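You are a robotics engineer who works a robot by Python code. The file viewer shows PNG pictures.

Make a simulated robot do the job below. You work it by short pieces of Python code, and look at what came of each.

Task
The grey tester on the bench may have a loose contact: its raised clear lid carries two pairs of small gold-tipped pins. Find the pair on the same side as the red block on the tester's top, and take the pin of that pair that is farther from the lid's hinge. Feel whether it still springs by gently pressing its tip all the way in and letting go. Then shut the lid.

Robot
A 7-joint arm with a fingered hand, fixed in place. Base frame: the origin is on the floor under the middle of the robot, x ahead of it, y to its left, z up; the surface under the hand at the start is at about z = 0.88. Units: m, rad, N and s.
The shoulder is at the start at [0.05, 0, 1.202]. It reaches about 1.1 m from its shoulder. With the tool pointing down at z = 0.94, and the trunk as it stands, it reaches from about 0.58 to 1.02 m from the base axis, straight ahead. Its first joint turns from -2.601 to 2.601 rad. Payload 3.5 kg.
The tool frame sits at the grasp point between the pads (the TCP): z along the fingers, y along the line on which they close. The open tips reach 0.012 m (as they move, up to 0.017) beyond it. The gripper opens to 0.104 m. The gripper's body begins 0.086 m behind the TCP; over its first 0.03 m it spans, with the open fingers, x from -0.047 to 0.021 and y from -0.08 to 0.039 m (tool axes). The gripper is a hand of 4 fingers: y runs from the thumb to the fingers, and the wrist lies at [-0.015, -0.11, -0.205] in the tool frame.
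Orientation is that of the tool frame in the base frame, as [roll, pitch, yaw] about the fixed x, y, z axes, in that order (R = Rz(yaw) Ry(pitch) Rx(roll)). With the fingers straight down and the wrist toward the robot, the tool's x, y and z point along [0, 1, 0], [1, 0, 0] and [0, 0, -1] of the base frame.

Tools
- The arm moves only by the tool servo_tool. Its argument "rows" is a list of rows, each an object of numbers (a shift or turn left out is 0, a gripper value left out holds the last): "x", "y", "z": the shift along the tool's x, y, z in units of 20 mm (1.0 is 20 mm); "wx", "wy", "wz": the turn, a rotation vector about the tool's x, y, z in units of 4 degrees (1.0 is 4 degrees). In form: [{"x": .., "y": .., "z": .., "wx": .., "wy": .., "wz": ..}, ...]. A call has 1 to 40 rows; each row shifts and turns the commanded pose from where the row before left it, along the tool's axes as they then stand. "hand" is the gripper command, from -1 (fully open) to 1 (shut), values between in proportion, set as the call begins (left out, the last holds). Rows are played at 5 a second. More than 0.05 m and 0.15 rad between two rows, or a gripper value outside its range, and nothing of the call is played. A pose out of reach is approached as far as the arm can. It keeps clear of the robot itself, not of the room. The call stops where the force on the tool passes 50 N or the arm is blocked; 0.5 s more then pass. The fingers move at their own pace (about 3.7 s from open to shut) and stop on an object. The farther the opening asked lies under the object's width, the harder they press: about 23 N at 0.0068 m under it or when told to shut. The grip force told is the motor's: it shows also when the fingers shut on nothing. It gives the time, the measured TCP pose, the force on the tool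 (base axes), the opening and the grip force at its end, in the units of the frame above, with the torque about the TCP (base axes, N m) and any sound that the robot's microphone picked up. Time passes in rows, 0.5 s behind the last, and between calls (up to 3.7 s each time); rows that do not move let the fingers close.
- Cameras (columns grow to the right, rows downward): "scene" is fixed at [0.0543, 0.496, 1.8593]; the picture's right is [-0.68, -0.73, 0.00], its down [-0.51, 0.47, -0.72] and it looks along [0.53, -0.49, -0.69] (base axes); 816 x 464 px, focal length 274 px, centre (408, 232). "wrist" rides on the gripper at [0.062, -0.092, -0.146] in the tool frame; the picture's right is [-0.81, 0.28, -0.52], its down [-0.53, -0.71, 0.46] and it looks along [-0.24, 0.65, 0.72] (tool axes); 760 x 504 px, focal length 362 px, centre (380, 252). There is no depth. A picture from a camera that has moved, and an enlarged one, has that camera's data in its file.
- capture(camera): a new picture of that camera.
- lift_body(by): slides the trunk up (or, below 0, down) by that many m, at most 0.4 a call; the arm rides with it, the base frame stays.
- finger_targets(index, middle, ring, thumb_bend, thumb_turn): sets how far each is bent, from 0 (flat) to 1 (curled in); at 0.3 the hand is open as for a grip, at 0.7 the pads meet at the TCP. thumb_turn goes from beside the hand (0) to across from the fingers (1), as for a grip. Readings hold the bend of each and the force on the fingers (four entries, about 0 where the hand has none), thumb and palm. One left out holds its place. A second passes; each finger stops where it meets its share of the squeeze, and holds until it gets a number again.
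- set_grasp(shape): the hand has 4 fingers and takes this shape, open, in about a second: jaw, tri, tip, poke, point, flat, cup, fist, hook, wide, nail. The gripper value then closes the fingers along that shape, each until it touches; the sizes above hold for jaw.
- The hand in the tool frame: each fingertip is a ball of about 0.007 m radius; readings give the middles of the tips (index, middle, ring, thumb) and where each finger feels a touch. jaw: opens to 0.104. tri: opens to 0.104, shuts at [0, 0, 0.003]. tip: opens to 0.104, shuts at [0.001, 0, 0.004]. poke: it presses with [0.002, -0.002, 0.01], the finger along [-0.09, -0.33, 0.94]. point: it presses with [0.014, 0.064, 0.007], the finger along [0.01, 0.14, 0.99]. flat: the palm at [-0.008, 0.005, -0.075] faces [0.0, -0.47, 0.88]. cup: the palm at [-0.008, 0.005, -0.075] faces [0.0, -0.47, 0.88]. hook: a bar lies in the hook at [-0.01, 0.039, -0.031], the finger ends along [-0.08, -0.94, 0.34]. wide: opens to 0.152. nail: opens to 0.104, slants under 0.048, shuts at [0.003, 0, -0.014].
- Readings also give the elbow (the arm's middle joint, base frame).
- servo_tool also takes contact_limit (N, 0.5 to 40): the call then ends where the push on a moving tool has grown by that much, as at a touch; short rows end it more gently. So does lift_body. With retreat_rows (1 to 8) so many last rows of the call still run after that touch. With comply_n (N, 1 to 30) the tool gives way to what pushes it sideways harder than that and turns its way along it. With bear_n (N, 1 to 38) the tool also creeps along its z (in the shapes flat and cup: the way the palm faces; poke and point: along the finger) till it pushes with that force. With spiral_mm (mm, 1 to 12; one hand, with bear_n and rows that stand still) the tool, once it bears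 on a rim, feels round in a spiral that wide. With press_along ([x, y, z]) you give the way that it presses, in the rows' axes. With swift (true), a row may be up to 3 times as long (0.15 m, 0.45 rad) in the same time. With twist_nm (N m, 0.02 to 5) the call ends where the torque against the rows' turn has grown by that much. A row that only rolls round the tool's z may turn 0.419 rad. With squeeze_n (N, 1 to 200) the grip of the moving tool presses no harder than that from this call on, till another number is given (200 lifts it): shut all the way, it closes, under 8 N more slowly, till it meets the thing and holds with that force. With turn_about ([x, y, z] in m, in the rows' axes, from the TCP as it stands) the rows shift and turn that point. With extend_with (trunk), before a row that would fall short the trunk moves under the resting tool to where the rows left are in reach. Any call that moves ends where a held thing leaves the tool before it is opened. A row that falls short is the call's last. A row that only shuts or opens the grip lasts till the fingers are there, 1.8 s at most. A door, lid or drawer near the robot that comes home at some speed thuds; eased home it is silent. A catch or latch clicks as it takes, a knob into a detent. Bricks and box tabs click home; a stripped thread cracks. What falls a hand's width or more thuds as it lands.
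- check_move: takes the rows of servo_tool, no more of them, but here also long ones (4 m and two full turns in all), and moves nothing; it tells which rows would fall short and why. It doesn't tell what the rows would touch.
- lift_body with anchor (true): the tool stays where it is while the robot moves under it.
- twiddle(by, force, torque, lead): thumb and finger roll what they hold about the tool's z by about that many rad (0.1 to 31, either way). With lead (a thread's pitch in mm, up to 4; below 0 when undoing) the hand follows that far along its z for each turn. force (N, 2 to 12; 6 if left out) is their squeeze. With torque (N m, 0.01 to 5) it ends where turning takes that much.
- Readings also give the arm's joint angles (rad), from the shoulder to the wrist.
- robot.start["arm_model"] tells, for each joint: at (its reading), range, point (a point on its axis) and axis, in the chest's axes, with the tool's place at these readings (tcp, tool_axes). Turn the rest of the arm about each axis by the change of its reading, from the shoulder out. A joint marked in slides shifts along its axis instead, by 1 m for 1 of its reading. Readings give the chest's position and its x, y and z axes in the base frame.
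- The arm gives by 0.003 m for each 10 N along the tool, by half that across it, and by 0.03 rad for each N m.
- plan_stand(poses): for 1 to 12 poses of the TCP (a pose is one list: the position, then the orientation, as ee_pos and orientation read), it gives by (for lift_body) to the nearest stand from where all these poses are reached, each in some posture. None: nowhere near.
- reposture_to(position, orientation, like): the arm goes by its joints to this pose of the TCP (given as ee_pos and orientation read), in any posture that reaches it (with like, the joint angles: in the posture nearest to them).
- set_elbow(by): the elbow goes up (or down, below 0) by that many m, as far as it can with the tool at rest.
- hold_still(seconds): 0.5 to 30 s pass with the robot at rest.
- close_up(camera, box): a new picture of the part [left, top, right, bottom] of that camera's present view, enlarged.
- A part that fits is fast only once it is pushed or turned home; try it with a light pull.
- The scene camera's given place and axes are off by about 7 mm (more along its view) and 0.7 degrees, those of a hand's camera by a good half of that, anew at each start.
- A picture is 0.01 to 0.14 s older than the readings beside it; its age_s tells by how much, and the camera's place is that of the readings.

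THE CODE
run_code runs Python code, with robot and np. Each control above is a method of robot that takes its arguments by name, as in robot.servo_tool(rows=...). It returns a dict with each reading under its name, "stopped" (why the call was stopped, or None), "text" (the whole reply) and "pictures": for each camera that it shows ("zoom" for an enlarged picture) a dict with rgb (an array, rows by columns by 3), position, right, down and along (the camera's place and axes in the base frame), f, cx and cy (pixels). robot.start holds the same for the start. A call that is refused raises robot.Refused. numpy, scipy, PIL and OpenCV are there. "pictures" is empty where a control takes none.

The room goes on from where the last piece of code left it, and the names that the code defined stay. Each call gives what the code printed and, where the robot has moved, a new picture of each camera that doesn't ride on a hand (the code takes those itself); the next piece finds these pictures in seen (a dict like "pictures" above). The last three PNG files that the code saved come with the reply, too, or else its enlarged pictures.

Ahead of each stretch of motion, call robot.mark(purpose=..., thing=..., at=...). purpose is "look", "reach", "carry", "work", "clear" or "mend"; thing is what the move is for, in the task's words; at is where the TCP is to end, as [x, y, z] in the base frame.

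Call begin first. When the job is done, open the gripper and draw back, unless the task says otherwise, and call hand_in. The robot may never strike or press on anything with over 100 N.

Request:
begin()

```text
The code runs in /workdir/runs/start0.
time: 0.0
ee_pos: [0.7711, 0.1355, 1.4975]
orientation: [-3.141, -0.001, 1.57]
ft_force: [0.4, -0.2, 0.0]
moment: [0.0, 0.01, 0.0]
width: 0.1035
finger_force: 0.0
shape: jaw
bend: [0.3, 0.3, 0.3, 0.3, 0.97]
finger forces: [0.0, 0.1, 0.0, 0.0, 0.0, 0.0]
fingertips: [[0.0063, 0.0583, 0.0026], [-0.0114, 0.0588, 0.0036], [-0.0277, 0.0586, 0.0001], [0.0001, -0.0593, 0.0018]]
joint angles: [-0.192, 2.248, 0.201, 0.201, -0.115, -1.611, 0.15]
elbow: [0.5825, 0.1058, 1.6402]
trunk travel left (down, up): [-0.687, 0.023]
chest position: [-0.0008, 0.0014, 1.2017]
chest axes: [[1.0, 0.0, 0.0002], [0.0, 1.0, -0.0006], [-0.0002, 0.0006, 1.0]]
at 0 s; pictures: scene
```

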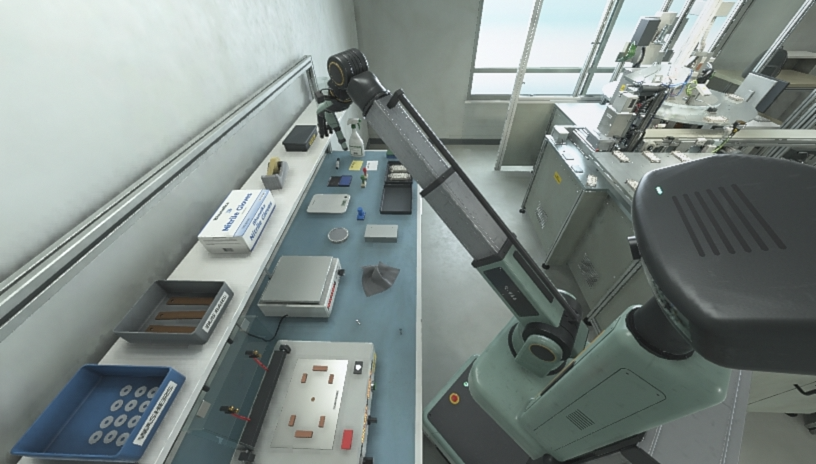

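```python
from PIL import Image
import json
print(robot.start.keys())
print(robot.start['arm_model'])
sc=robot.start['pictures']['scene']
print({k:v for k,v in sc.items() if k!='rgb'})
r=robot.close_up(camera='scene',box=[180,310,400,464])
z1=r['pictures']['zoom']; print(r['text']); print(z1['rgb'].shape,{k:v for k,v in z1.items() if k!='rgb'})
Image.fromarray(z1['rgb']).save('z1.png')
r=robot.capture(camera='wrist'); w0=r['pictures']['wrist']; print({k:v for k,v in w0.items() if k!='rgb'})
Image.fromarray(w0['rgb']).save('w0.png')
```

```text
dict_keys(['stopped', 'text', 'time', 'ee_pos', 'orientation', 'ft_force', 'moment', 'width', 'finger_force', 'shape', 'bend', 'finger forces', 'fingertips', 'joint angles', 'elbow', 'trunk travel left (down, up)', 'chest position', 'chest axes', 'pictures', 'arm_model'])
{'at': [-0.19268, 2.24816, 0.20001, 0.20001, -0.11502, -1.61059, 0.14975], 'range': [[-2.56563, 2.56563], [0.66323, 2.40855], [0.0, 0.24435], [0.0, 0.24435], [-2.86234, 2.86234], [-2.00713, 2.00713], [-3.00197, 3.00197]], 'point': [[0.0502, -0.0006, -0.1294], [0.0503, -0.0007, 0.0006], [0.4174, 0.0707, 0.3014], [0.5857, 0.1034, 0.4392], [0.5857, 0.1034, 0.4392], [0.6622, 0.1183, 0.5019], [0.7014, 0.1184, 0.45]], 'axis': [[-0.0002, 0.0006, -1.0], [0.1915, -0.9815, -0.0006], [0.765, 0.1488, 0.6266], [0.765, 0.1488, 0.6266], [0.765, 0.1488, 0.6266], [0.1196, -0.9888, 0.0889], [0.602, 0.001, -0.7985]], 'slides': [False, False, True, True, False, False, False], 'tcp': [0.7727, 0.1336, 0.2967], 'tool_axes': [[-0.0004, 1.0, 0.001], [1.0, 0.0004, 0.0002], [0.0002, 0.001, -1.0]]}
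{'position': array([0.0543, 0.496 , 1.8593]), 'right': array([-0.6829, -0.7305,  0.    ]), 'down': array([-0.5075,  0.4744, -0.7193]), 'along': array([ 0.5255, -0.4912, -0.6947]), 'f': 273.8, 'cx': 408.0, 'cy': 232.0, 'age_s': 0.1}
3.01 times; it has an f, cx and cy of its own
(464, 816, 3) {'position': array([0.0543, 0.496 , 1.8593]), 'right': array([-0.6829, -0.7305,  0.    ]), 'down': array([-0.5075,  0.4744, -0.7193]), 'along': array([ 0.5255, -0.4912, -0.6947]), 'f': 825.1, 'cx': 763.5, 'cy': -235.0, 'age_s': 0.1}
{'position': array([0.6796, 0.1957, 1.6445]), 'right': array([ 0.2742, -0.8105,  0.5177]), 'down': array([-0.7132, -0.5325, -0.4559]), 'along': array([ 0.6451, -0.2442, -0.724 ]), 'f': 361.7, 'cx': 380.0, 'cy': 252.0, 'age_s': 0.107}
at 0 s; pictures: z1.png, w0.png
```

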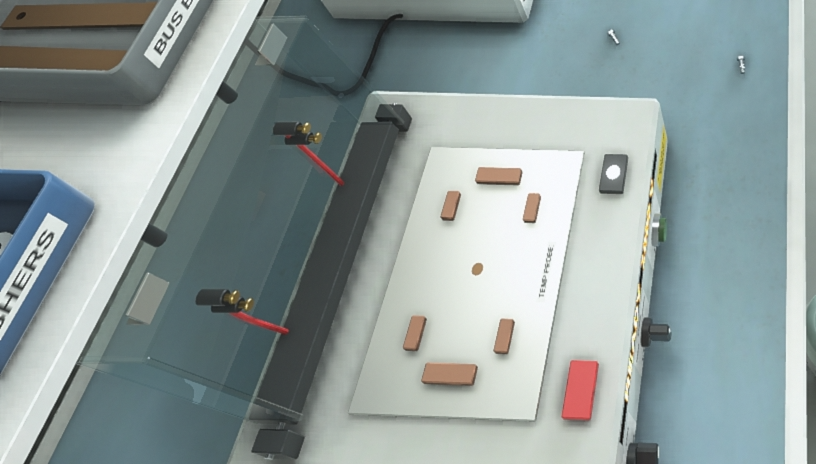

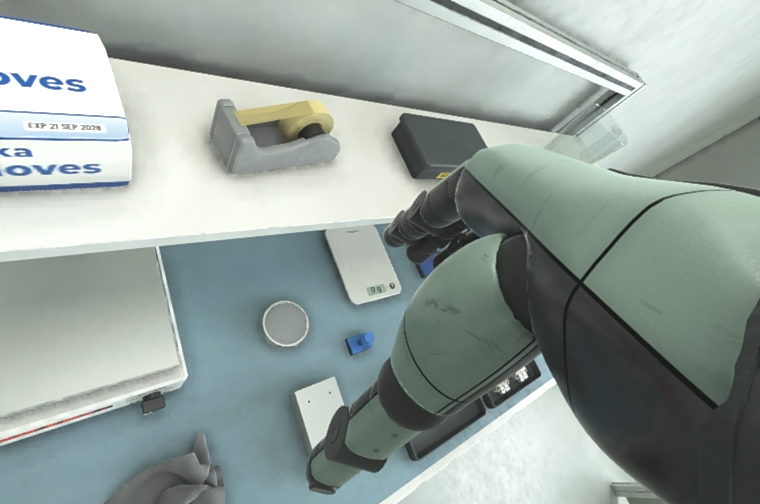

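```python
def ray(p,u,v):
    d=p['along']+p['right']*(u-p['cx'])/p['f']+p['down']*(v-p['cy'])/p['f']
    return np.array(p['position']),d/np.linalg.norm(d)
def atz(p,u,v,z):
    o,d=ray(p,u,v); return o+d*(z-o[2])/d[2]
def proj(p,X):
    d=np.array(X)-p['position']; z=d@p['along']
    return np.array([p['cx']+p['f']*(d@p['right'])/z,p['cy']+p['f']*(d@p['down'])/z])
np.set_printoptions(precision=4,suppress=True)
for n,uv in dict(edge1=(420,150),edge2=(421,460),back=(300,200)).items(): print(n,atz(sc,*uv,0.88))
for z in (0.93,0.98,1.03):
  print(z)
  for n,uv in dict(red=(580,390),c1=(660,100),c2=(372,92),h1=(393,115),h2=(278,442),pin=(234,297)).items(): print(n,atz(z1,*uv,z))
r=robot.close_up(camera='scene',box=[200,370,300,450]); z2=r['pictures']['zoom']; Image.fromarray(z2['rgb']).save('z2.png')
r=robot.close_up(camera='scene',box=[210,305,310,385]); z3=r['pictures']['zoom']; Image.fromarray(z3['rgb']).save('z3.png')
r=robot.close_up(camera='scene',box=[100,230,500,464]); z4=r['pictures']['zoom']; Image.fromarray(z4['rgb']).save('z4.png')
```

```text
edge1 [ 1.3774 -0.8634  0.88  ]
edge2 [0.1076 0.397  0.88  ]
back [1.4242 0.0814 0.88  ]
0.93
red [0.2739 0.5189 0.93  ]
c1 [0.4358 0.3011 0.93  ]
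c2 [0.6693 0.5372 0.93  ]
h1 [0.6277 0.5314 0.93  ]
h2 [0.4238 0.7331 0.93  ]
pin [0.5649 0.7234 0.93  ]
0.98
red [0.2621 0.5177 0.98  ]
c1 [0.4153 0.3116 0.98  ]
c2 [0.6362 0.535  0.98  ]
h1 [0.5968 0.5295 0.98  ]
h2 [0.4039 0.7204 0.98  ]
pin [0.5374 0.7112 0.98  ]
1.03
red [0.2503 0.5165 1.03  ]
c1 [0.3948 0.3221 1.03  ]
c2 [0.6031 0.5328 1.03  ]
h1 [0.566  0.5276 1.03  ]
h2 [0.3841 0.7076 1.03  ]
pin [0.51   0.6989 1.03  ]
at 0 s; pictures: z2.png, z3.png, z4.png
```

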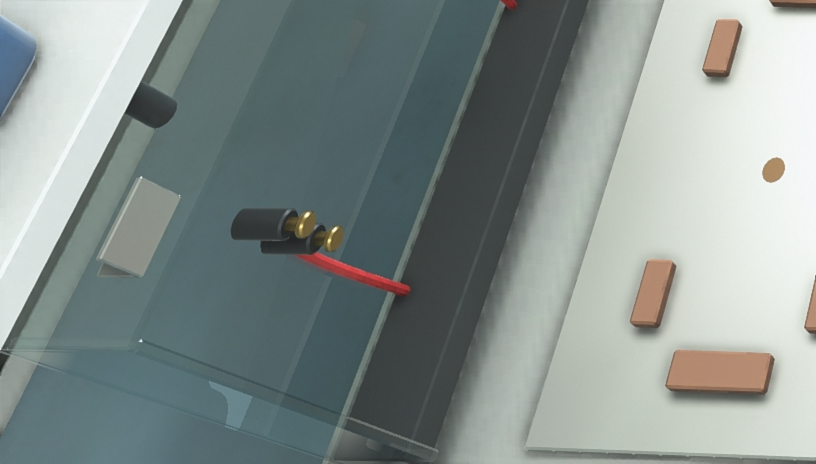

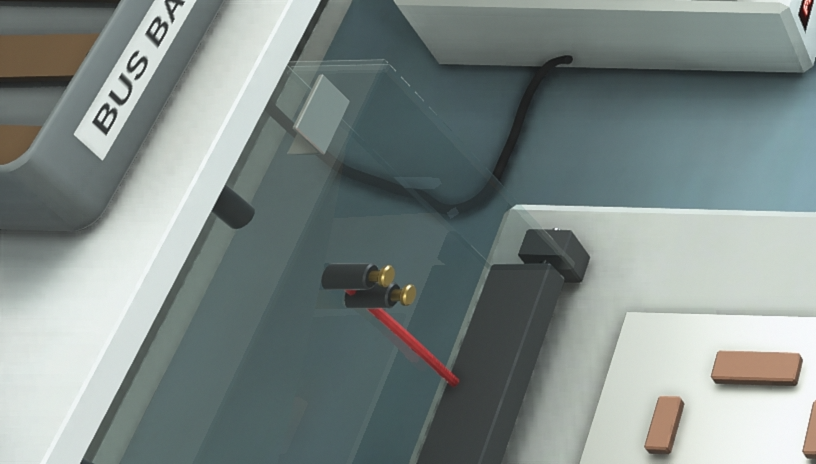

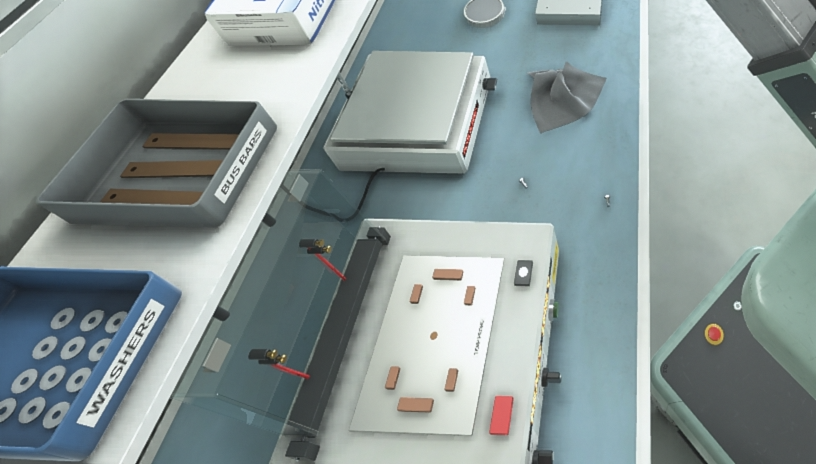

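```python
r=robot.close_up(camera='scene',box=[180,110,420,290]); z5=r['pictures']['zoom']; Image.fromarray(z5['rgb']).save('z5.png')
r=robot.close_up(camera='scene',box=[170,400,290,464]); z6=r['pictures']['zoom']; Image.fromarray(z6['rgb']).save('z6.png')
r=robot.close_up(camera='scene',box=[280,330,420,464]); z7=r['pictures']['zoom']; Image.fromarray(z7['rgb']).save('z7.png')
```

```text
at 0 s; pictures: z5.png, z6.png, z7.png
```

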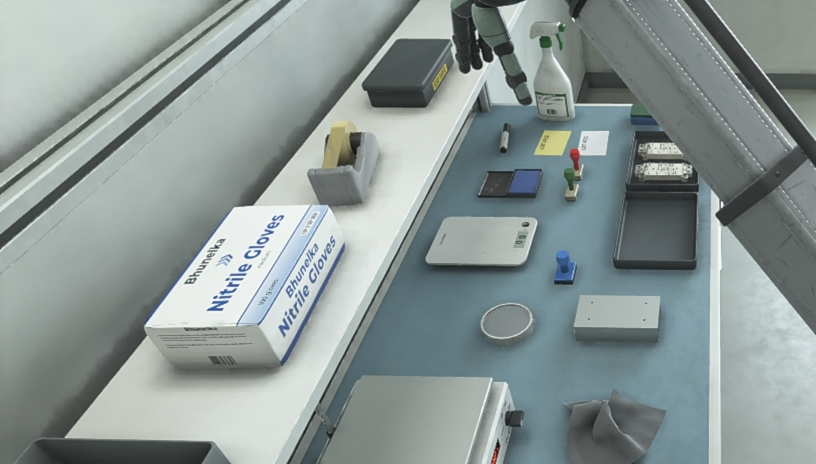

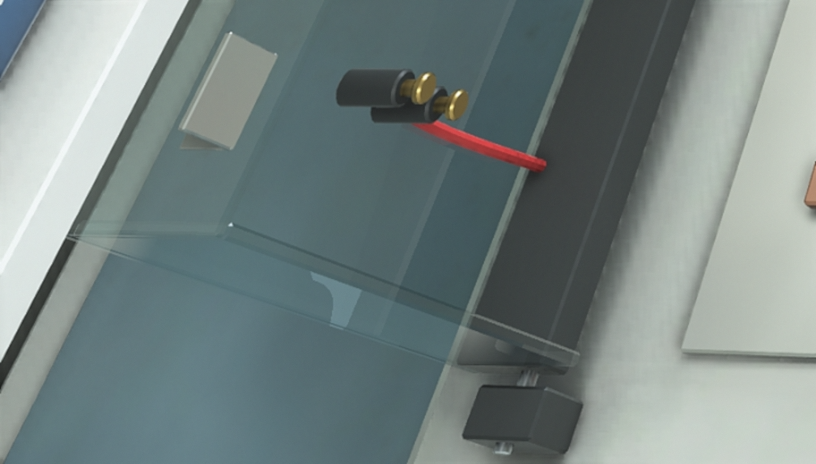

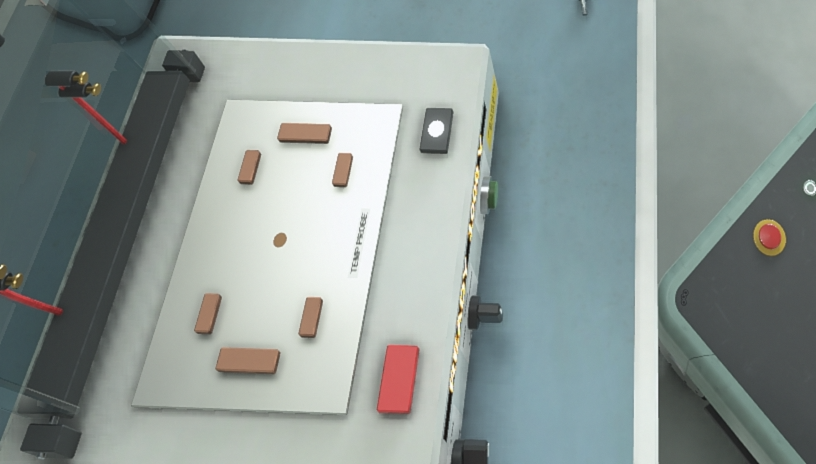

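```python
def tri(*obs):
    A=np.zeros((3,3));b=np.zeros(3)
    for p,u,v in obs:
        o,d=ray(p,u,v);M=np.eye(3)-np.outer(d,d);A+=M;b+=M@o
    X=np.linalg.solve(A,b)
    res=[np.linalg.norm(np.cross(X-ray(p,u,v)[0],ray(p,u,v)[1])) for p,u,v in obs]
    return X,np.array(res)
s=np.sqrt(.5)
B=np.array([[s,s,0],[-s,s,0],[0,0,1]]) # rows: a (into bench), b (left), z
for n,a,b in [('dish',(507,321),(286,323)),('stamp',(563,255),(368,339)),('knob',(515,418),(153,403)),('gtop',(328,205),(129,140)),('gbot',(345,248),(131,185)),('hp corner',(493,378),(178,366))]:
    X,res=tri((z5,*a),(w0,*b)); print(n,X,B@X,res)
# shelf edge
for z in (1.15,1.2,1.25,1.3,1.35):
    print(z,B@atz(z5,272,463,z),B@atz(z5,480,80,z),B@atz(w0,0,252,z),B@atz(w0,380,217,z))
print('cam',B@sc['position'])
for n,p,uv in [('pin far',z6,(424,88)),('pin near',z6,(457,105)),('lid corner lip',z6,(231,226)),('lid corner top',z6,(70,237)),('lid lip hinge',z6,(577,357)),('hingepin',z6,(527,378)),('hingepin2',z6,(503,448)),('lid top hinge',z6,(457,365))]:
    print(n,[ (B@atz(p,*uv,z)) for z in (0.95,1.0,1.1,1.2)])
```

```text
dish [1.0268 0.0798 0.88  ] [ 0.7825 -0.6696  0.88  ] [0.0052 0.0052]
stamp [ 1.0756 -0.1011  0.9179] [ 0.6891 -0.8321  0.9179] [0.0019 0.0019]
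knob [0.7788 0.2152 0.9237] [ 0.7029 -0.3985  0.9237] [0.0057 0.0057]
gtop [0.8742 0.3335 1.3634] [ 0.854  -0.3823  1.3634] [0.0071 0.0071]
gbot [0.8807 0.3346 1.293 ] [ 0.8594 -0.3861  1.293 ] [0.0076 0.0076]
hp corner [0.8297 0.2136 0.9806] [ 0.7378 -0.4356  0.9806] [0.0062 0.0062]
1.15 [ 0.8972 -0.1514  1.15  ] [ 0.8938 -1.1502  1.15  ] [ 0.8849 -0.2731  1.15  ] [ 0.8871 -0.8085  1.15  ]
1.2 [ 0.8614 -0.1187  1.2   ] [ 0.8582 -1.0471  1.2   ] [ 0.858  -0.2801  1.2   ] [ 0.86   -0.7614  1.2   ]
1.25 [ 0.8256 -0.086   1.25  ] [ 0.8226 -0.944   1.25  ] [ 0.8311 -0.2871  1.25  ] [ 0.8329 -0.7142  1.25  ]
1.3 [ 0.7898 -0.0533  1.3   ] [ 0.787  -0.8409  1.3   ] [ 0.8042 -0.2941  1.3   ] [ 0.8058 -0.6671  1.3   ]
1.35 [ 0.754  -0.0206  1.35  ] [ 0.7515 -0.7378  1.35  ] [ 0.7773 -0.3011  1.35  ] [ 0.7786 -0.6199  1.35  ]
cam [0.3891 0.3123 1.8593]
pin far [array([0.8993, 0.1167, 0.95  ]), array([0.8713, 0.1275, 1.    ]), array([0.8151, 0.149 , 1.1   ]), array([0.759 , 0.1705, 1.2   ])]
pin near [array([0.8824, 0.1223, 0.95  ]), array([0.8553, 0.1328, 1.    ]), array([0.8011, 0.1536, 1.1   ]), array([0.7468, 0.1745, 1.2   ])]
lid corner lip [array([0.9533, 0.1665, 0.95  ]), array([0.9223, 0.1746, 1.    ]), array([0.8602, 0.1906, 1.1   ]), array([0.7982, 0.2066, 1.2   ])]
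lid corner top [array([1.0158, 0.1723, 0.95  ]), array([0.9813, 0.18  , 1.    ]), array([0.9124, 0.1954, 1.1   ]), array([0.8435, 0.2108, 1.2   ])]
lid lip hinge [array([0.7958, 0.203 , 0.95  ]), array([0.7734, 0.2091, 1.    ]), array([0.7287, 0.2211, 1.1   ]), array([0.684 , 0.2331, 1.2   ])]
hingepin [array([0.8122, 0.21  , 0.95  ]), array([0.7889, 0.2156, 1.    ]), array([0.7424, 0.2269, 1.1   ]), array([0.6959, 0.2381, 1.2   ])]
hingepin2 [array([0.8118, 0.2307, 0.95  ]), array([0.7885, 0.2352, 1.    ]), array([0.742 , 0.2442, 1.1   ]), array([0.6956, 0.2532, 1.2   ])]
lid top hinge [array([0.841, 0.207, 0.95 ]), array([0.8161, 0.2128, 1.    ]), array([0.7664, 0.2244, 1.1   ]), array([0.7167, 0.236 , 1.2   ])]
at 0 s; pictures: none, as the robot has not moved
```

```python
zt=0.98
pc=[B@atz(z7,*uv,zt) for uv in [(132,405),(226,100),(346,413),(402,104)]]
print(pc)
for i,j in [(0,1),(2,3)]: d=pc[i]-pc[j]; print('yaw',np.degrees(np.arctan2(-d[0],d[1])))
for i,j in [(0,2),(1,3)]: d=pc[i]-pc[j]; print('yaw',np.degrees(np.arctan2(d[1],d[0])))
b0=np.mean([p[1] for p in pc]); print(b0)
C=B@sc['position']
def sym(o1,o2):
    d1=B@ray(*o1)[1]; d2=B@ray(*o2)[1]; d1/=-d1[2]; d2/=-d2[2]
    t=(b0-C[1])/((d1[1]+d2[1])/2)
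    return C+t*d1,C+t*d2
for n,o1,o2 in [('pinfar',(z2,307,224),(z3,388,275)),('pinnear',(z2,334,238),(z3,408,294)),('pinfarbase',(z2,240,224),(z3,329,276)),('lip',(z2,141,342),(z3,388,61)),('top',(z2,3,351),(z3,290,62)),('post',(z2,163,111),(z3,242,214)),('hinge',(z6,503,450),(z3,556,229)),('pad',(z7,249,358),(z7,305,131)),('block',(z7,399,378),(z7,437,128))]:
    print(n,*sym(o1,o2))
```

```text
[array([0.7441, 0.2027, 0.98  ]), array([ 0.7457, -0.0158,  0.98  ]), array([0.5856, 0.202 , 0.98  ]), array([ 0.5864, -0.0177,  0.98  ])]
yaw 0.41809253970658966
yaw 0.21503734592235743
yaw 0.2465304136018692
yaw 0.6703380032949853
0.09279858743117951
pinfar [0.7952 0.1563 1.1348] [0.7952 0.0293 1.1348]
pinnear [0.7936 0.1562 1.114 ] [0.794  0.0294 1.114 ]
pinfarbase [0.8237 0.1564 1.1311] [0.8238 0.0292 1.1311]
lip [0.7812 0.211  1.2274] [ 0.7831 -0.0254  1.2274]
top [0.8308 0.2136 1.219 ] [ 0.8313 -0.028   1.219 ]
post [0.8135 0.143  1.2255] [0.8141 0.0426 1.2255]
hinge [0.7875 0.2359 1.0016] [ 0.789  -0.0503  1.0016]
pad [0.6632 0.1736 0.9912] [0.6639 0.012  0.9912]
block [0.5494 0.1813 0.9874] [0.5502 0.0043 0.9874]
at 0 s; pictures: none, as the robot has not moved
```

```python
from scipy.spatial.transform import Rotation as Rot, Slerp
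last=robot.start
def pose(r=None):
    r=r or last
    return np.array(r['ee_pos'],float),Rot.from_euler('xyz',r['orientation']).as_matrix()
def RA(th,yaw=0):
    t=np.radians(th)
    M=np.array([[0,1,0],[np.sin(t),0,np.cos(t)],[np.cos(t),0,-np.sin(t)]]).T
    return B.T@Rot.from_euler('z',yaw,degrees=True).as_matrix()@M
def rows_from(p0,R0,poses):
    rows=[]
    for p,R in poses:
        d=R0.T@(p-p0)/0.02; w=np.degrees(Rot.from_matrix(R0.T@R).as_rotvec())/4
        rows.append(dict(x=float(d[0]),y=float(d[1]),z=float(d[2]),wx=float(w[0]),wy=float(w[1]),wz=float(w[2])))
        p0,R0=p,R
    return rows
def ease(n,ramp=0.3):
    t=(np.arange(n)+0.5)/n
    v=np.minimum(1,np.minimum(t,1-t)/ramp); v=np.sin(v*np.pi/2)
    return np.cumsum(v)/v.sum()
def line(p0,R0,p1,R1,n):
    sl=Slerp([0,1],Rot.from_matrix([R0,R1]))
    return [(p0+(p1-p0)*u,sl(min(u,1)).as_matrix()) for u in ease(n)]
def show(r):
    p,R=pose(r)
    print('t',r['time'],'stop',r['stopped'],'tcpB',B@p,'F_B',B@np.array(r['ft_force']),'ff',r['finger forces'])
pinB=np.array([0.7952,0.1563,1.1348])
nB=np.array([np.cos(np.radians(9)),0,-np.sin(np.radians(9))])
R1=RA(30)
tipT=np.array([0.014,0.064,0.007])
p1=B.T@(pinB-0.16*nB+np.array([0,0,0.03]))-R1@tipT
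print(p1,B@p1)
p0,R0=pose()
rows=rows_from(p0,R0,line(p0,R0,p1,R1,22))
print(max(np.linalg.norm([q['x'],q['y'],q['z']])*0.02 for q in rows))
print(robot.check_move(rows=rows)['text'])
```

```text
[0.323  0.5243 1.1379] [0.5991 0.1423 1.1379]
0.04027547885398916
would fall short: row 14, 15, 16, 17, 18, 19, 20, 21 (row 14: joint 3, 4 at its end (1 is at the shoulder); short by 0.04 m and 0.07 rad; the last pose is in reach with the trunk moved by -0.25 m; with extend_with the robot looks for a place from which the rows are in reach)
fingertips at the last pose, as now bent (base frame): [[0.342, 0.549, 1.186], [0.355, 0.538, 1.187], [0.365, 0.524, 1.189], [0.305, 0.503, 1.085]]
at 0 s; pictures: scene
```

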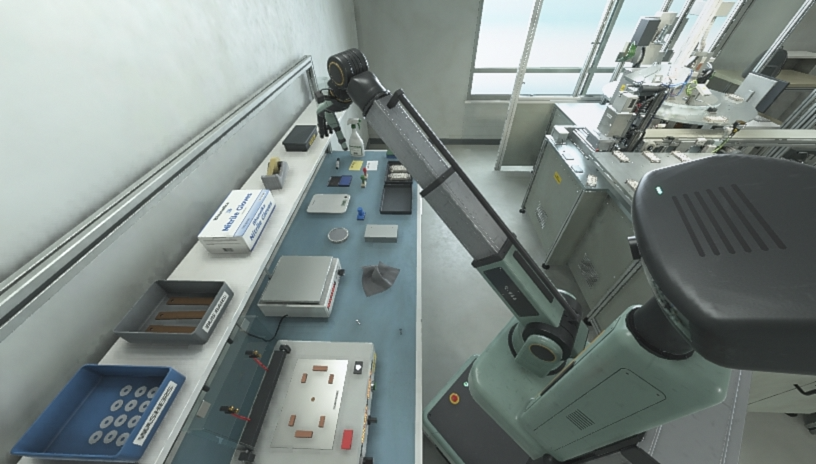

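```python
def RC(th,yaw):
    M=np.array([[0,0,1],[0,-1,0],[1,0,0]]).T
    return B.T@Rot.from_euler('y',th,degrees=True).as_matrix()@Rot.from_euler('z',yaw,degrees=True).as_matrix()@M
R1=RC(18,14)
print(B@R1, R1.T@B.T@nB)
p1=B.T@(pinB-0.14*nB)-R1@tipT
print(p1,B@p1,'wrist',B@(p1+R1@[-0.015,-0.11,-0.205]),'cam',B@(p1+R1@[0.062,-0.092,-0.146]))
path=line(p0,R0,p1,R1,22)
rows=rows_from(p0,R0,path)
for p,R in path[::3]: print(B@p,np.linalg.norm(p+R@[-0.015,-0.11,-0.205]-[0.05,0,1.2]))
print(robot.check_move(rows=rows)['text'])
```

```text
[[ 0.309   0.2301  0.9228]
 [ 0.     -0.9703  0.2419]
 [ 0.9511 -0.0748 -0.2998]] [0.1564 0.2389 0.9583]
[0.2932 0.5997 1.1503] [0.6314 0.2167 1.1503] wrist [0.4123 0.2738 1.2057] cam [0.4947 0.2707 1.2599]
[ 0.641  -0.4448  1.4951] 0.7960763838625552
[ 0.6401 -0.381   1.4618] 0.7360001474113724
[ 0.6385 -0.2711  1.4045] 0.6341366026222203
[ 0.6368 -0.155   1.344 ] 0.5364036089150749
[ 0.6351 -0.039   1.2836] 0.463821142418016
[0.6334 0.077  1.2231] 0.4379770222657189
[0.632  0.1769 1.171 ] 0.4647419822607352
[0.6314 0.2167 1.1503] 0.48756407369962634
every row is in reach
fingertips at the last pose, as now bent (base frame): [[0.346, 0.572, 1.151], [0.344, 0.568, 1.135], [0.338, 0.561, 1.12], [0.245, 0.631, 1.154]]
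at 0 s; pictures: scene
```

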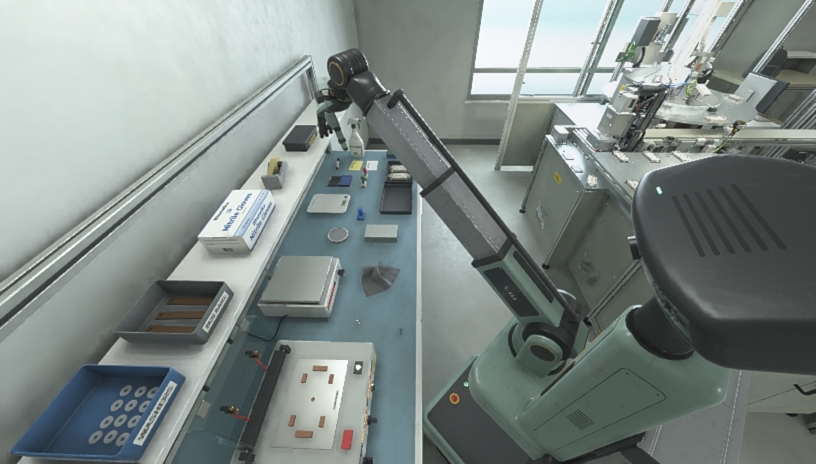

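```python
robot.mark(purpose='reach',thing='pin farther from the hinge, of the pair on the red block side',at=p1.tolist())
last=robot.set_grasp(shape='point'); show(last)
p0,R0=pose()
last=robot.servo_tool(rows=rows_from(p0,R0,line(p0,R0,p1,R1,22))); print(last['text'])
w1=robot.capture(camera='wrist')['pictures']['wrist']; r1=last
Image.fromarray(w1['rgb']).save('w1.png')
```

```text
t 1.6 stop None tcpB [ 0.6409 -0.4497  1.4973] F_B [0.3536 0.9192 0.3   ] ff [0.1, 0.0, 0.1, 0.0, 0.0, 0.1]
time: 7.3
ee_pos: [0.2939, 0.5993, 1.1515]
orientation: [-2.894, -1.256, 0.782]
ft_force: [-0.3, 0.1, -0.8]
moment: [-0.01, 0.03, 0.04]
width: 0.0
finger_force: 0.0
shape: point
bend: [0.28, 1.0, 1.0, 0.98, 0.88]
finger forces: [0.0, 0.0, 0.0, 0.0, 0.0, 0.0]
fingertips: [[0.0149, 0.0631, -0.0002], [-0.01, -0.0067, -0.0581], [-0.0248, -0.0092, -0.0619], [0.0168, 0.0317, -0.026]]
joint angles: [-1.47, 1.583, 0.042, 0.042, -1.244, -1.129, 2.861]
elbow: [0.0895, 0.3838, 1.2048]
joints allow a turn about the tool's z of: [0.349, -1.571]
trunk travel left (down, up): [-0.687, 0.023]
chest position: [-0.0016, 0.0018, 1.1998]
chest axes: [[1.0, 0.0, 0.001], [0.0, 1.0, -0.0012], [-0.001, 0.0012, 1.0]]
at 7 s; pictures: scene, w1.png
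```

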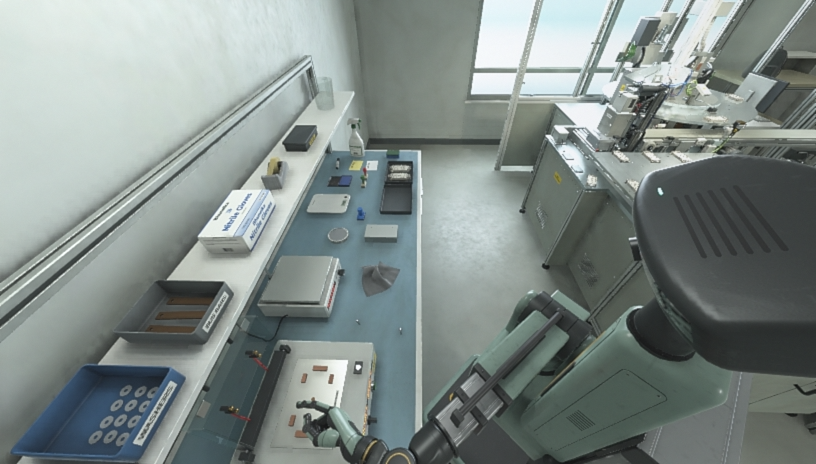

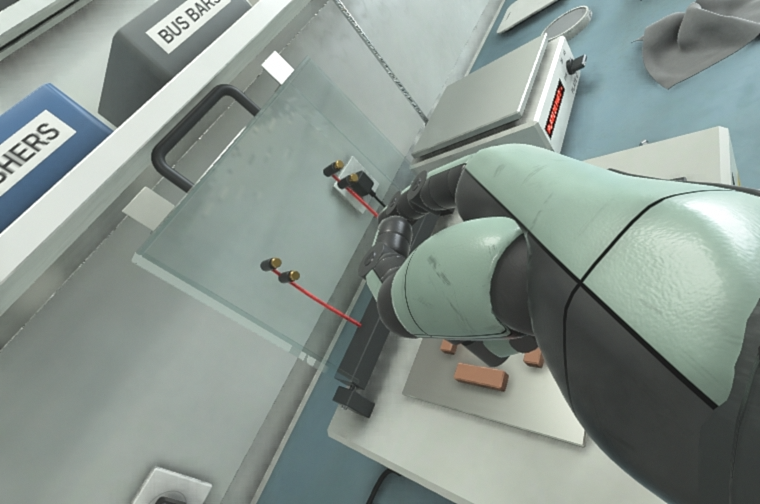

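```python
def zoom(cam,box,name):
    z=robot.close_up(camera=cam,box=box)['pictures']['zoom']; Image.fromarray(z['rgb']).save(name+'.png'); return z
y1=zoom('wrist',[220,230,346,314],'y1')
y2=zoom('wrist',[90,40,390,280],'y2')
y3=zoom('wrist',[280,290,600,470],'y3')
print({k:v for k,v in w1.items() if k!='rgb'})
```

```text
{'position': array([0.1582, 0.5398, 1.2628]), 'right': array([-0.1916, -0.7477, -0.6358]), 'down': array([-0.5022,  0.6312, -0.591 ]), 'along': array([ 0.8433,  0.206 , -0.4965]), 'f': 361.7, 'cx': 380.0, 'cy': 252.0, 'age_s': 0.081}
at 7 s; pictures: y1.png, y2.png, y3.png
```

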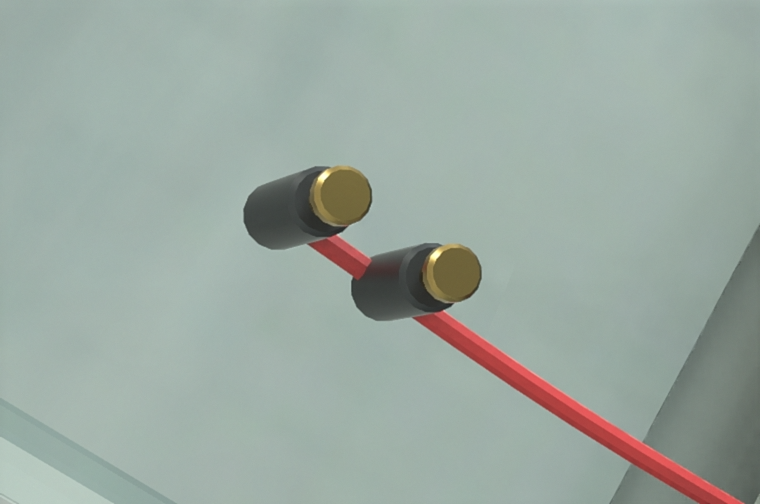

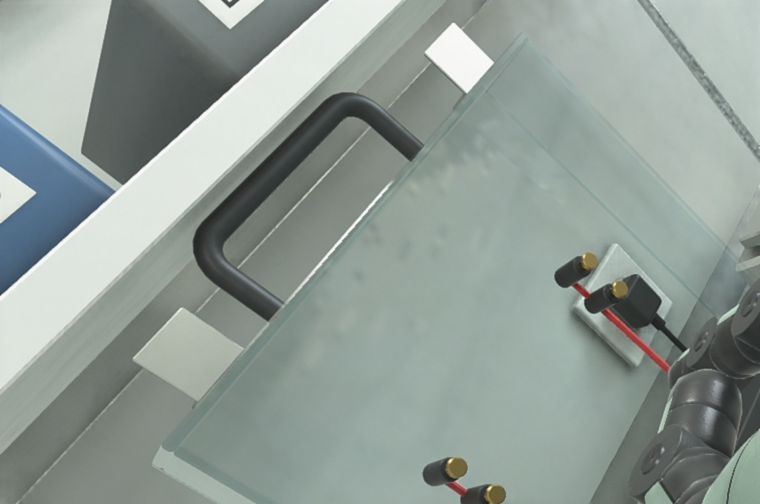

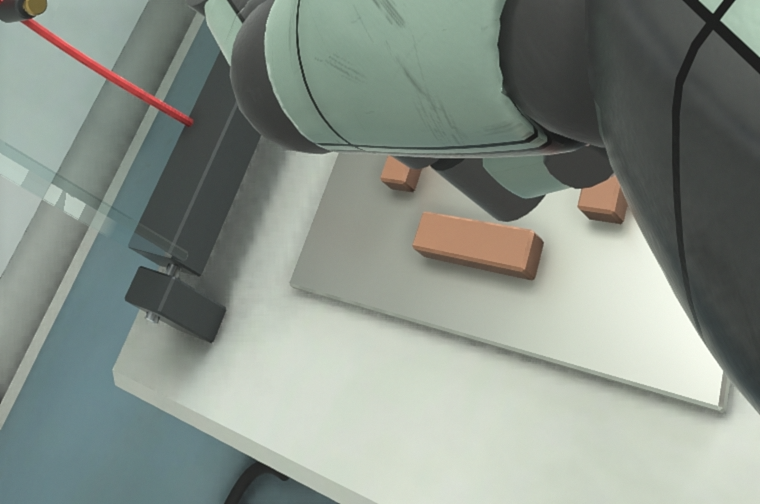

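```python
from scipy.optimize import least_squares
for p in (sc,z1,z2,z3,z4,z5,z6,z7): p['cam']='s'
for p in (w0,w1,y1,y2,y3): p['cam']='w'
def corr(p,x):
    e=x[0:6] if p['cam']=='s' else x[6:12]
    M=np.array([p['right'],p['down'],p['along']]).T
    M2=M@Rot.from_rotvec(e[3:]).as_matrix()
    q=dict(p); q['position']=p['position']+M@e[:3]; q['right'],q['down'],q['along']=M2.T
    return q
OB={
'dish':[(z5,507,321),(w0,286,323)],'stamp':[(z5,563,255),(w0,368,339)],'knob':[(z5,515,418),(w0,153,403),(w1,577,64)],
'gtop':[(z5,328,205),(w0,129,140)],'gbot':[(z5,345,248),(w0,131,185)],
'pinfar':[(z2,309,224),(y1,343,195)],'pinnear':[(z2,336,238),(y1,455,272)],
'pinfarR':[(z3,389,275),(y2,589,261)],'pinnearR':[(z3,409,294),(y2,620,289)],
'pinbase':[(z2,240,224),(y1,275,215)],
'plBL':[(z7,132,405),(y3,291,285)],'plFL':[(z7,346,413),(y3,722,407)],
'hingeL':[(z6,503,451),(y3,151,318)],
'wire':[(z6,545,165),(y3,191,122)],
'lipL':[(z2,141,342),(y2,161,447)],'lipR':[(z3,388,61),(y2,523,33)],
'FR':[(z7,487,45),(w1,720,126)],
}
def bundle(OB,extra=None):
    names=list(OB); X0=np.concatenate([tri(*OB[n])[0] for n in names])
    def f(x):
        r=[x[0:3]/[0.006,0.006,0.01],x[3:6]/0.009,x[6:9]/[0.003,0.003,0.005],x[9:12]/0.005]
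        for i,n in enumerate(names):
            for p,u,v in OB[n]:
                sig=max(1.2,0.4*p['f']/(273.8 if p['cam']=='s' else 361.7))
                r.append((proj(corr(p,x),x[12+3*i:15+3*i])-[u,v])/sig)
        if extra: r.append(extra(x))
        return np.concatenate(r)
    so=least_squares(f,np.concatenate([np.zeros(12),X0]),loss='soft_l1',x_scale=0.01)
    x=so.x; cov=np.linalg.inv(so.jac.T@so.jac)
    P={n:x[12+3*i:15+3*i] for i,n in enumerate(names)}
    for i,n in enumerate(names):
        c=B@cov[12+3*i:15+3*i,12+3*i:15+3*i]@B.T
        print(n,B@P[n],'sd',np.sqrt(np.diag(c)),[np.round(proj(corr(p,x),P[n])-[u,v],1).tolist() for p,u,v in OB[n]])
    print(x[:12])
    return x[:12],P
cx_,P=bundle(OB)
def atb(p,u,v,b):
    o,d=ray(corr(p,cx_),u,v);o=B@o;d=B@d; return o+d*(b-o[1])/d[1]
def ata(p,u,v,a):
    o,d=ray(corr(p,cx_),u,v);o=B@o;d=B@d; return o+d*(a-o[0])/d[0]
for a in (0.81,0.82,0.83):
    print(a,[ata(y2,*uv,a) for uv in [(275,310),(222,272),(215,227),(330,112),(365,108),(417,153)]])
for a in (0.79,0.80,0.81):
    print('shelf',a,[ata(y2,*uv,a) for uv in [(0,297),(327,0),(0,392),(404,0)]])
for a in (0.79,0.80,0.81): print(ata(z2,128,108,a),ata(z2,90,112,a))
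```

```text
dish [ 0.7794 -0.6589  0.8986] sd [0.0044 0.0094 0.0114] [[0.0, -0.0], [-0.0, -0.0]]
stamp [ 0.685  -0.8091  0.9465] sd [0.0045 0.0127 0.0128] [[0.4, -0.1], [-0.3, -0.3]]
knob [ 0.7038 -0.3965  0.929 ] sd [0.0036 0.0058 0.0063] [[0.1, 0.1], [0.3, 0.4], [-0.5, 0.1]]
gtop [ 0.8584 -0.3835  1.3656] sd [0.0036 0.0048 0.0048] [[0.3, 0.2], [0.0, -0.2]]
gbot [ 0.863  -0.3865  1.2959] sd [0.0035 0.0049 0.0052] [[-0.4, -0.2], [0.0, 0.3]]
pinfar [0.7956 0.1693 1.1539] sd [0.004  0.0039 0.0041] [[0.3, -0.6], [-0.2, 0.3]]
pinnear [0.7942 0.169  1.1329] sd [0.004  0.0039 0.0043] [[0.3, -0.7], [-0.2, 0.3]]
pinfarR [0.7962 0.0432 1.1537] sd [0.0037 0.0044 0.0043] [[-0.6, 0.5], [0.2, -0.2]]
pinnearR [0.7951 0.0426 1.1323] sd [0.0038 0.0044 0.0044] [[0.3, -0.3], [-0.1, 0.1]]
pinbase [0.8243 0.1691 1.1512] sd [0.0041 0.0039 0.0042] [[0.6, -1.7], [-0.5, 0.7]]
plBL [0.7473 0.2155 0.9978] sd [0.0049 0.004  0.006 ] [[-0.2, 1.1], [0.2, -0.4]]
plFL [0.5904 0.214  0.9928] sd [0.0052 0.0044 0.0114] [[0.1, -0.1], [-0.0, 0.0]]
hingeL [0.7891 0.2481 1.0226] sd [0.0048 0.0039 0.0054] [[0.0, -1.0], [-0.1, 0.2]]
wire [0.8069 0.1664 1.033 ] sd [0.0047 0.0041 0.0053] [[-0.1, 0.2], [0.0, -0.0]]
lipL [0.7821 0.2258 1.2444] sd [0.0037 0.0037 0.0036] [[-0.5, 6.5], [0.4, -0.8]]
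lipR [ 0.7855 -0.0127  1.2428] sd [0.0033 0.0046 0.0038] [[0.5, -0.3], [-0.1, 0.1]]
FR [ 0.522  -0.0625  0.9919] sd [0.0037 0.0049 0.0057] [[-1.1, -0.2], [0.5, 0.0]]
[-0.0014  0.0034 -0.0199  0.0046 -0.001   0.006   0.0002  0.0001  0.0025
 -0.0055 -0.0011 -0.0009]
0.81 [array([0.81  , 0.1571, 1.2438]), array([0.81  , 0.1578, 1.2652]), array([0.81  , 0.1455, 1.2767]), array([0.81  , 0.0748, 1.2762]), array([0.81  , 0.0614, 1.2682]), array([0.81  , 0.0594, 1.242 ])]
0.82 [array([0.82  , 0.1536, 1.2432]), array([0.82  , 0.1542, 1.2653]), array([0.82  , 0.1416, 1.2771]), array([0.82  , 0.0686, 1.2766]), array([0.82  , 0.0548, 1.2684]), array([0.82  , 0.0527, 1.2414])]
0.83 [array([0.83  , 0.15  , 1.2426]), array([0.83  , 0.1507, 1.2654]), array([0.83  , 0.1377, 1.2776]), array([0.83  , 0.0625, 1.2771]), array([0.83  , 0.0482, 1.2686]), array([0.83  , 0.0461, 1.2408])]
shelf 0.79 [array([0.79  , 0.2121, 1.3017]), array([0.79  , 0.0507, 1.3018]), array([0.79  , 0.2349, 1.285 ]), array([0.79  , 0.0222, 1.2843])]
shelf 0.8 [array([0.8   , 0.2102, 1.3031]), array([0.8   , 0.0433, 1.3032]), array([0.8   , 0.2338, 1.2858]), array([0.8   , 0.0138, 1.285 ])]
shelf 0.81 [array([0.81  , 0.2083, 1.3045]), array([0.81  , 0.0359, 1.3046]), array([0.81  , 0.2326, 1.2866]), array([0.81  , 0.0054, 1.2858])]
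[0.79   0.1707 1.2975] [0.79   0.1767 1.3139]
[0.8    0.1668 1.2832] [0.8    0.1729 1.3   ]
[0.81   0.1628 1.2688] [0.81   0.1691 1.2861]
at 7 s; pictures: none, as the robot has not moved
```

```python
pinB=B@P['pinfar']
nB=np.array([np.cos(np.radians(5)),0,-np.sin(np.radians(5))])
tipc=np.array(last['fingertips'][0])
p2=B.T@(pinB-0.037*nB)-R1@tipc
p0,R0=pose()
rows=rows_from(p0,R0,line(p0,R0,p2,R1,9))
ck=robot.check_move(rows=rows+rows_from(p2,R1,[(p2+B.T@nB*0.045,R1)]))['text']; print(ck)
if ck.startswith('every row'):
    robot.mark(purpose='reach',thing='pin farther from the hinge, of the pair on the red block side',at=p2.tolist())
    last=robot.servo_tool(rows=rows); print(last['text']); r2=last
    w2=robot.capture(camera='wrist')['pictures']['wrist']; w2['cam']='w'
    Image.fromarray(w2['rgb']).save('w2.png')
    u,v=proj(w2,P['pinfar']); y4=zoom('wrist',[int(u-50),int(v-50),int(u+100),int(v+50)],'y4'); y4['cam']='w'
    z8=zoom('scene',[200,380,336,457],'z8'); z8['cam']='s'
```

```text
every row is in reach
fingertips at the last pose, as now bent (base frame): [[0.448, 0.688, 1.153], [0.356, 0.671, 1.153], [0.349, 0.666, 1.14], [0.409, 0.683, 1.166]]
time: 9.7
ee_pos: [0.3595, 0.6851, 1.1484]
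orientation: [-2.894, -1.256, 0.782]
ft_force: [-1.2, -0.2, -0.3]
moment: [0.01, 0.03, 0.03]
width: 0.0
finger_force: 0.0
shape: point
bend: [0.28, 1.0, 1.0, 0.98, 0.88]
finger forces: [0.0, 0.0, 0.0, 0.0, 0.0, 0.0]
fingertips: [[0.0149, 0.0631, -0.0002], [-0.01, -0.0067, -0.0581], [-0.0248, -0.0092, -0.0619], [0.0168, 0.0317, -0.026]]
joint angles: [-1.37, 1.576, 0.091, 0.091, -1.229, -1.033, 2.833]
elbow: [0.1442, 0.4708, 1.203]
joints allow a turn about the tool's z of: [0.524, -1.571]
trunk travel left (down, up): [-0.687, 0.023]
chest position: [-0.0015, 0.0019, 1.1998]
chest axes: [[1.0, 0.0, 0.0009], [0.0, 1.0, -0.0013], [-0.0009, 0.0013, 1.0]]
at 10 s; pictures: scene, w2.png, y4.png, z8.png
```

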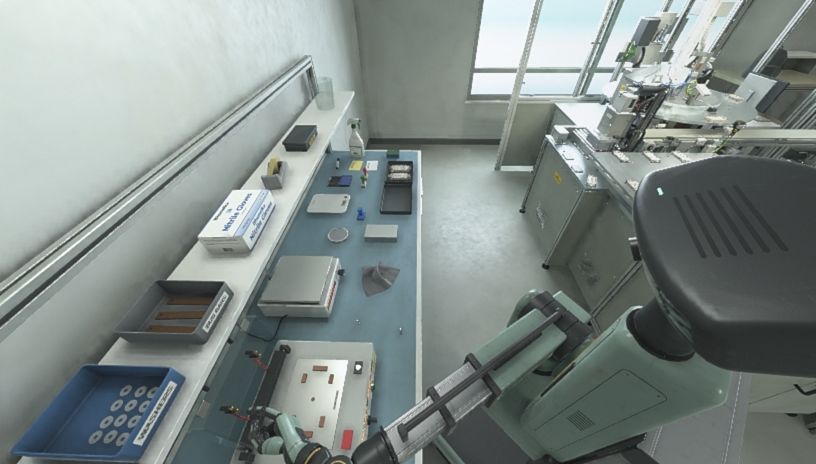

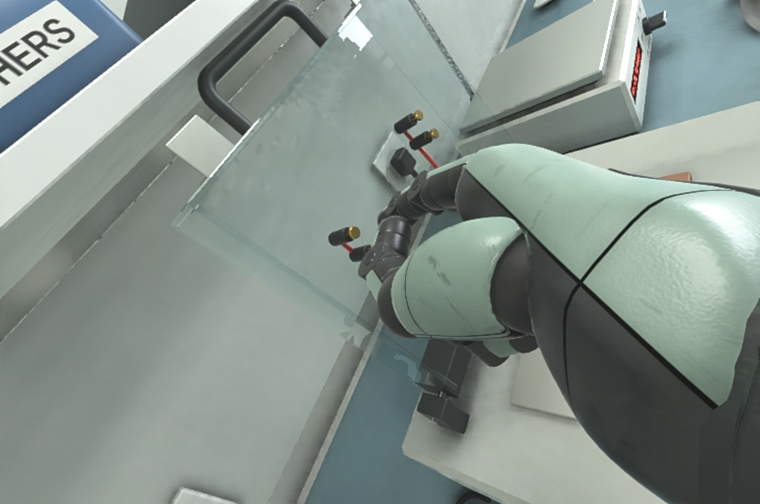

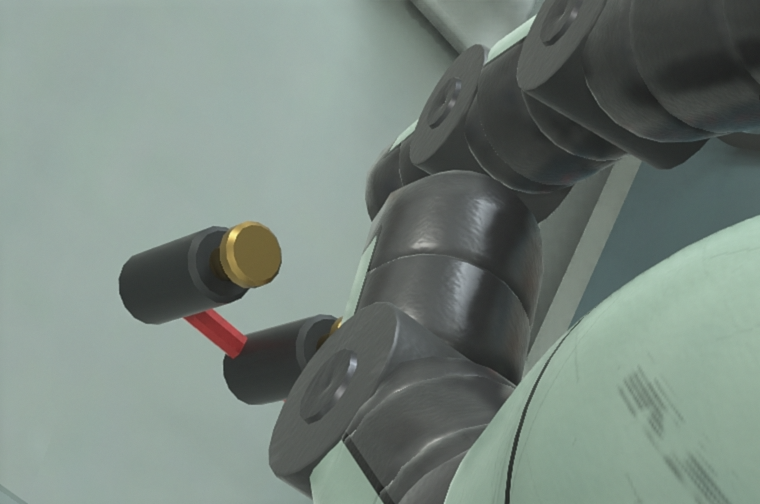

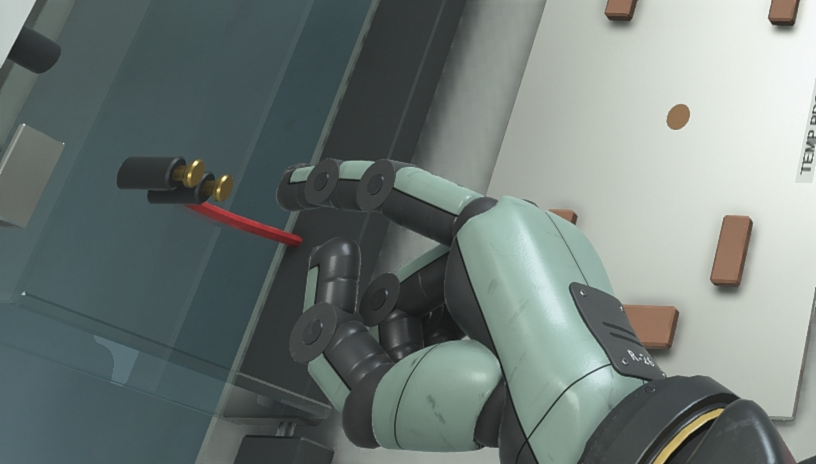

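```python
import cv2
def overlay(p,pts,name,x=None,scale=1,crop=None):
    q=corr(p,cx_ if x is None else x); im=p['rgb'].copy()
    off=np.zeros(2)
    if crop: im=im[crop[1]:crop[3],crop[0]:crop[2]]; off=np.array(crop[:2])
    im=np.ascontiguousarray(cv2.resize(im,None,fx=scale,fy=scale,interpolation=cv2.INTER_CUBIC))
    for X,rad in pts:
        uv=proj(q,X); print(name,uv)
        d=X-q['position']; d/=np.linalg.norm(d); e1=np.cross(d,[0.3,0.5,0.1]); e1/=np.linalg.norm(e1); e2=np.cross(d,e1)
        c=np.array([(proj(q,X+rad*(np.cos(t)*e1+np.sin(t)*e2))-off)*scale for t in np.linspace(0,2*np.pi,40)]).astype(np.int32)
        cv2.polylines(im,[c],True,(255,0,0),1); cv2.circle(im,tuple(((uv-off)*scale).astype(int).tolist()),2,(255,0,0),-1)
    Image.fromarray(im).save(name+'.png')
p,R=pose(); tips=[p+R@np.array(t) for t in last['fingertips']]
print([B@t for t in tips])
pts=[(tips[0],0.007),(tips[3],0.007),(P['pinfar'],0.0045)]
overlay(z8,pts,'o1',scale=3,crop=(100,120,420,360)); overlay(y4,pts,'o2')
```

```text
[array([0.7576, 0.1689, 1.1578]), array([0.6804, 0.2227, 1.1568]), array([0.6717, 0.2242, 1.1441]), array([0.7271, 0.1932, 1.1698])]
o1 [292.9513 171.6501]
o1 [332.4505 243.1544]
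o1 [197.8545 172.1275]
o2 [429.7929 175.0739]
o2 [472.7569 237.2357]
o2 [253.7031 241.1091]
at 10 s; pictures: o1.png, o2.png
```

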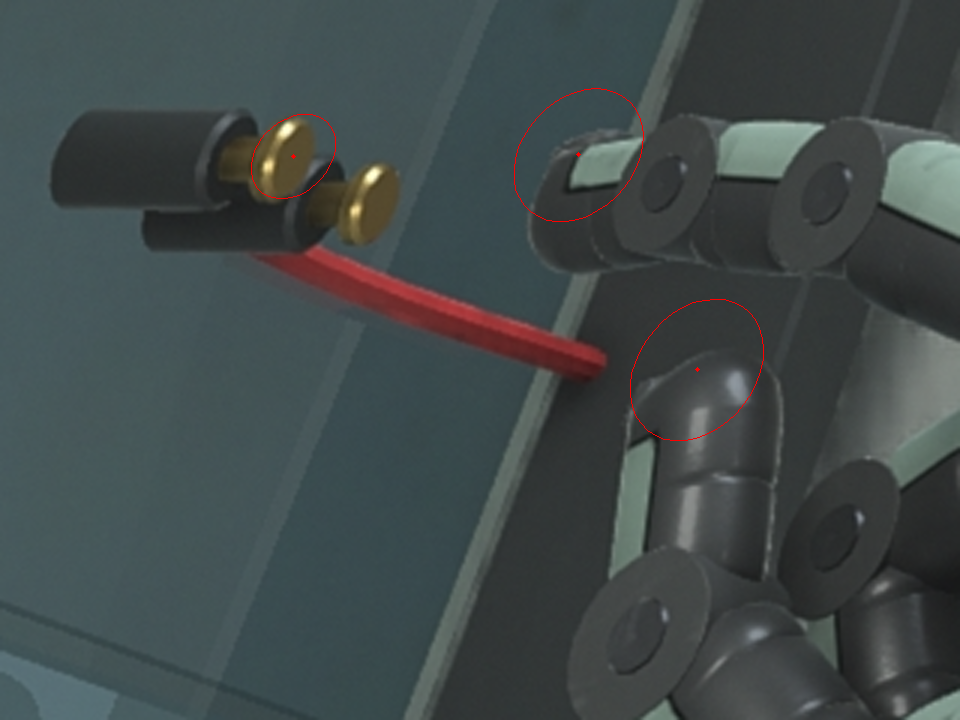

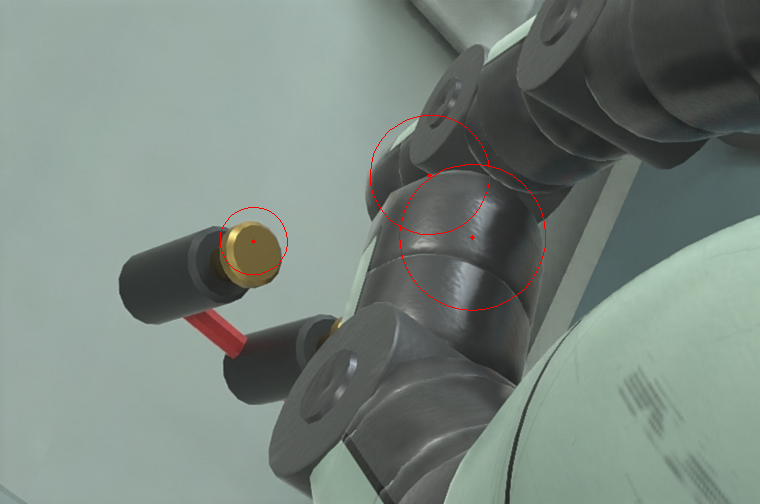

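```python
y5=zoom('wrist',[140,0,460,240],'y5'); y5['cam']='w'
y6=zoom('wrist',[370,330,590,476],'y6'); y6['cam']='w'
y7=zoom('wrist',[360,90,486,174],'y7'); y7['cam']='w'
```

```text
at 10 s; pictures: y5.png, y6.png, y7.png
```

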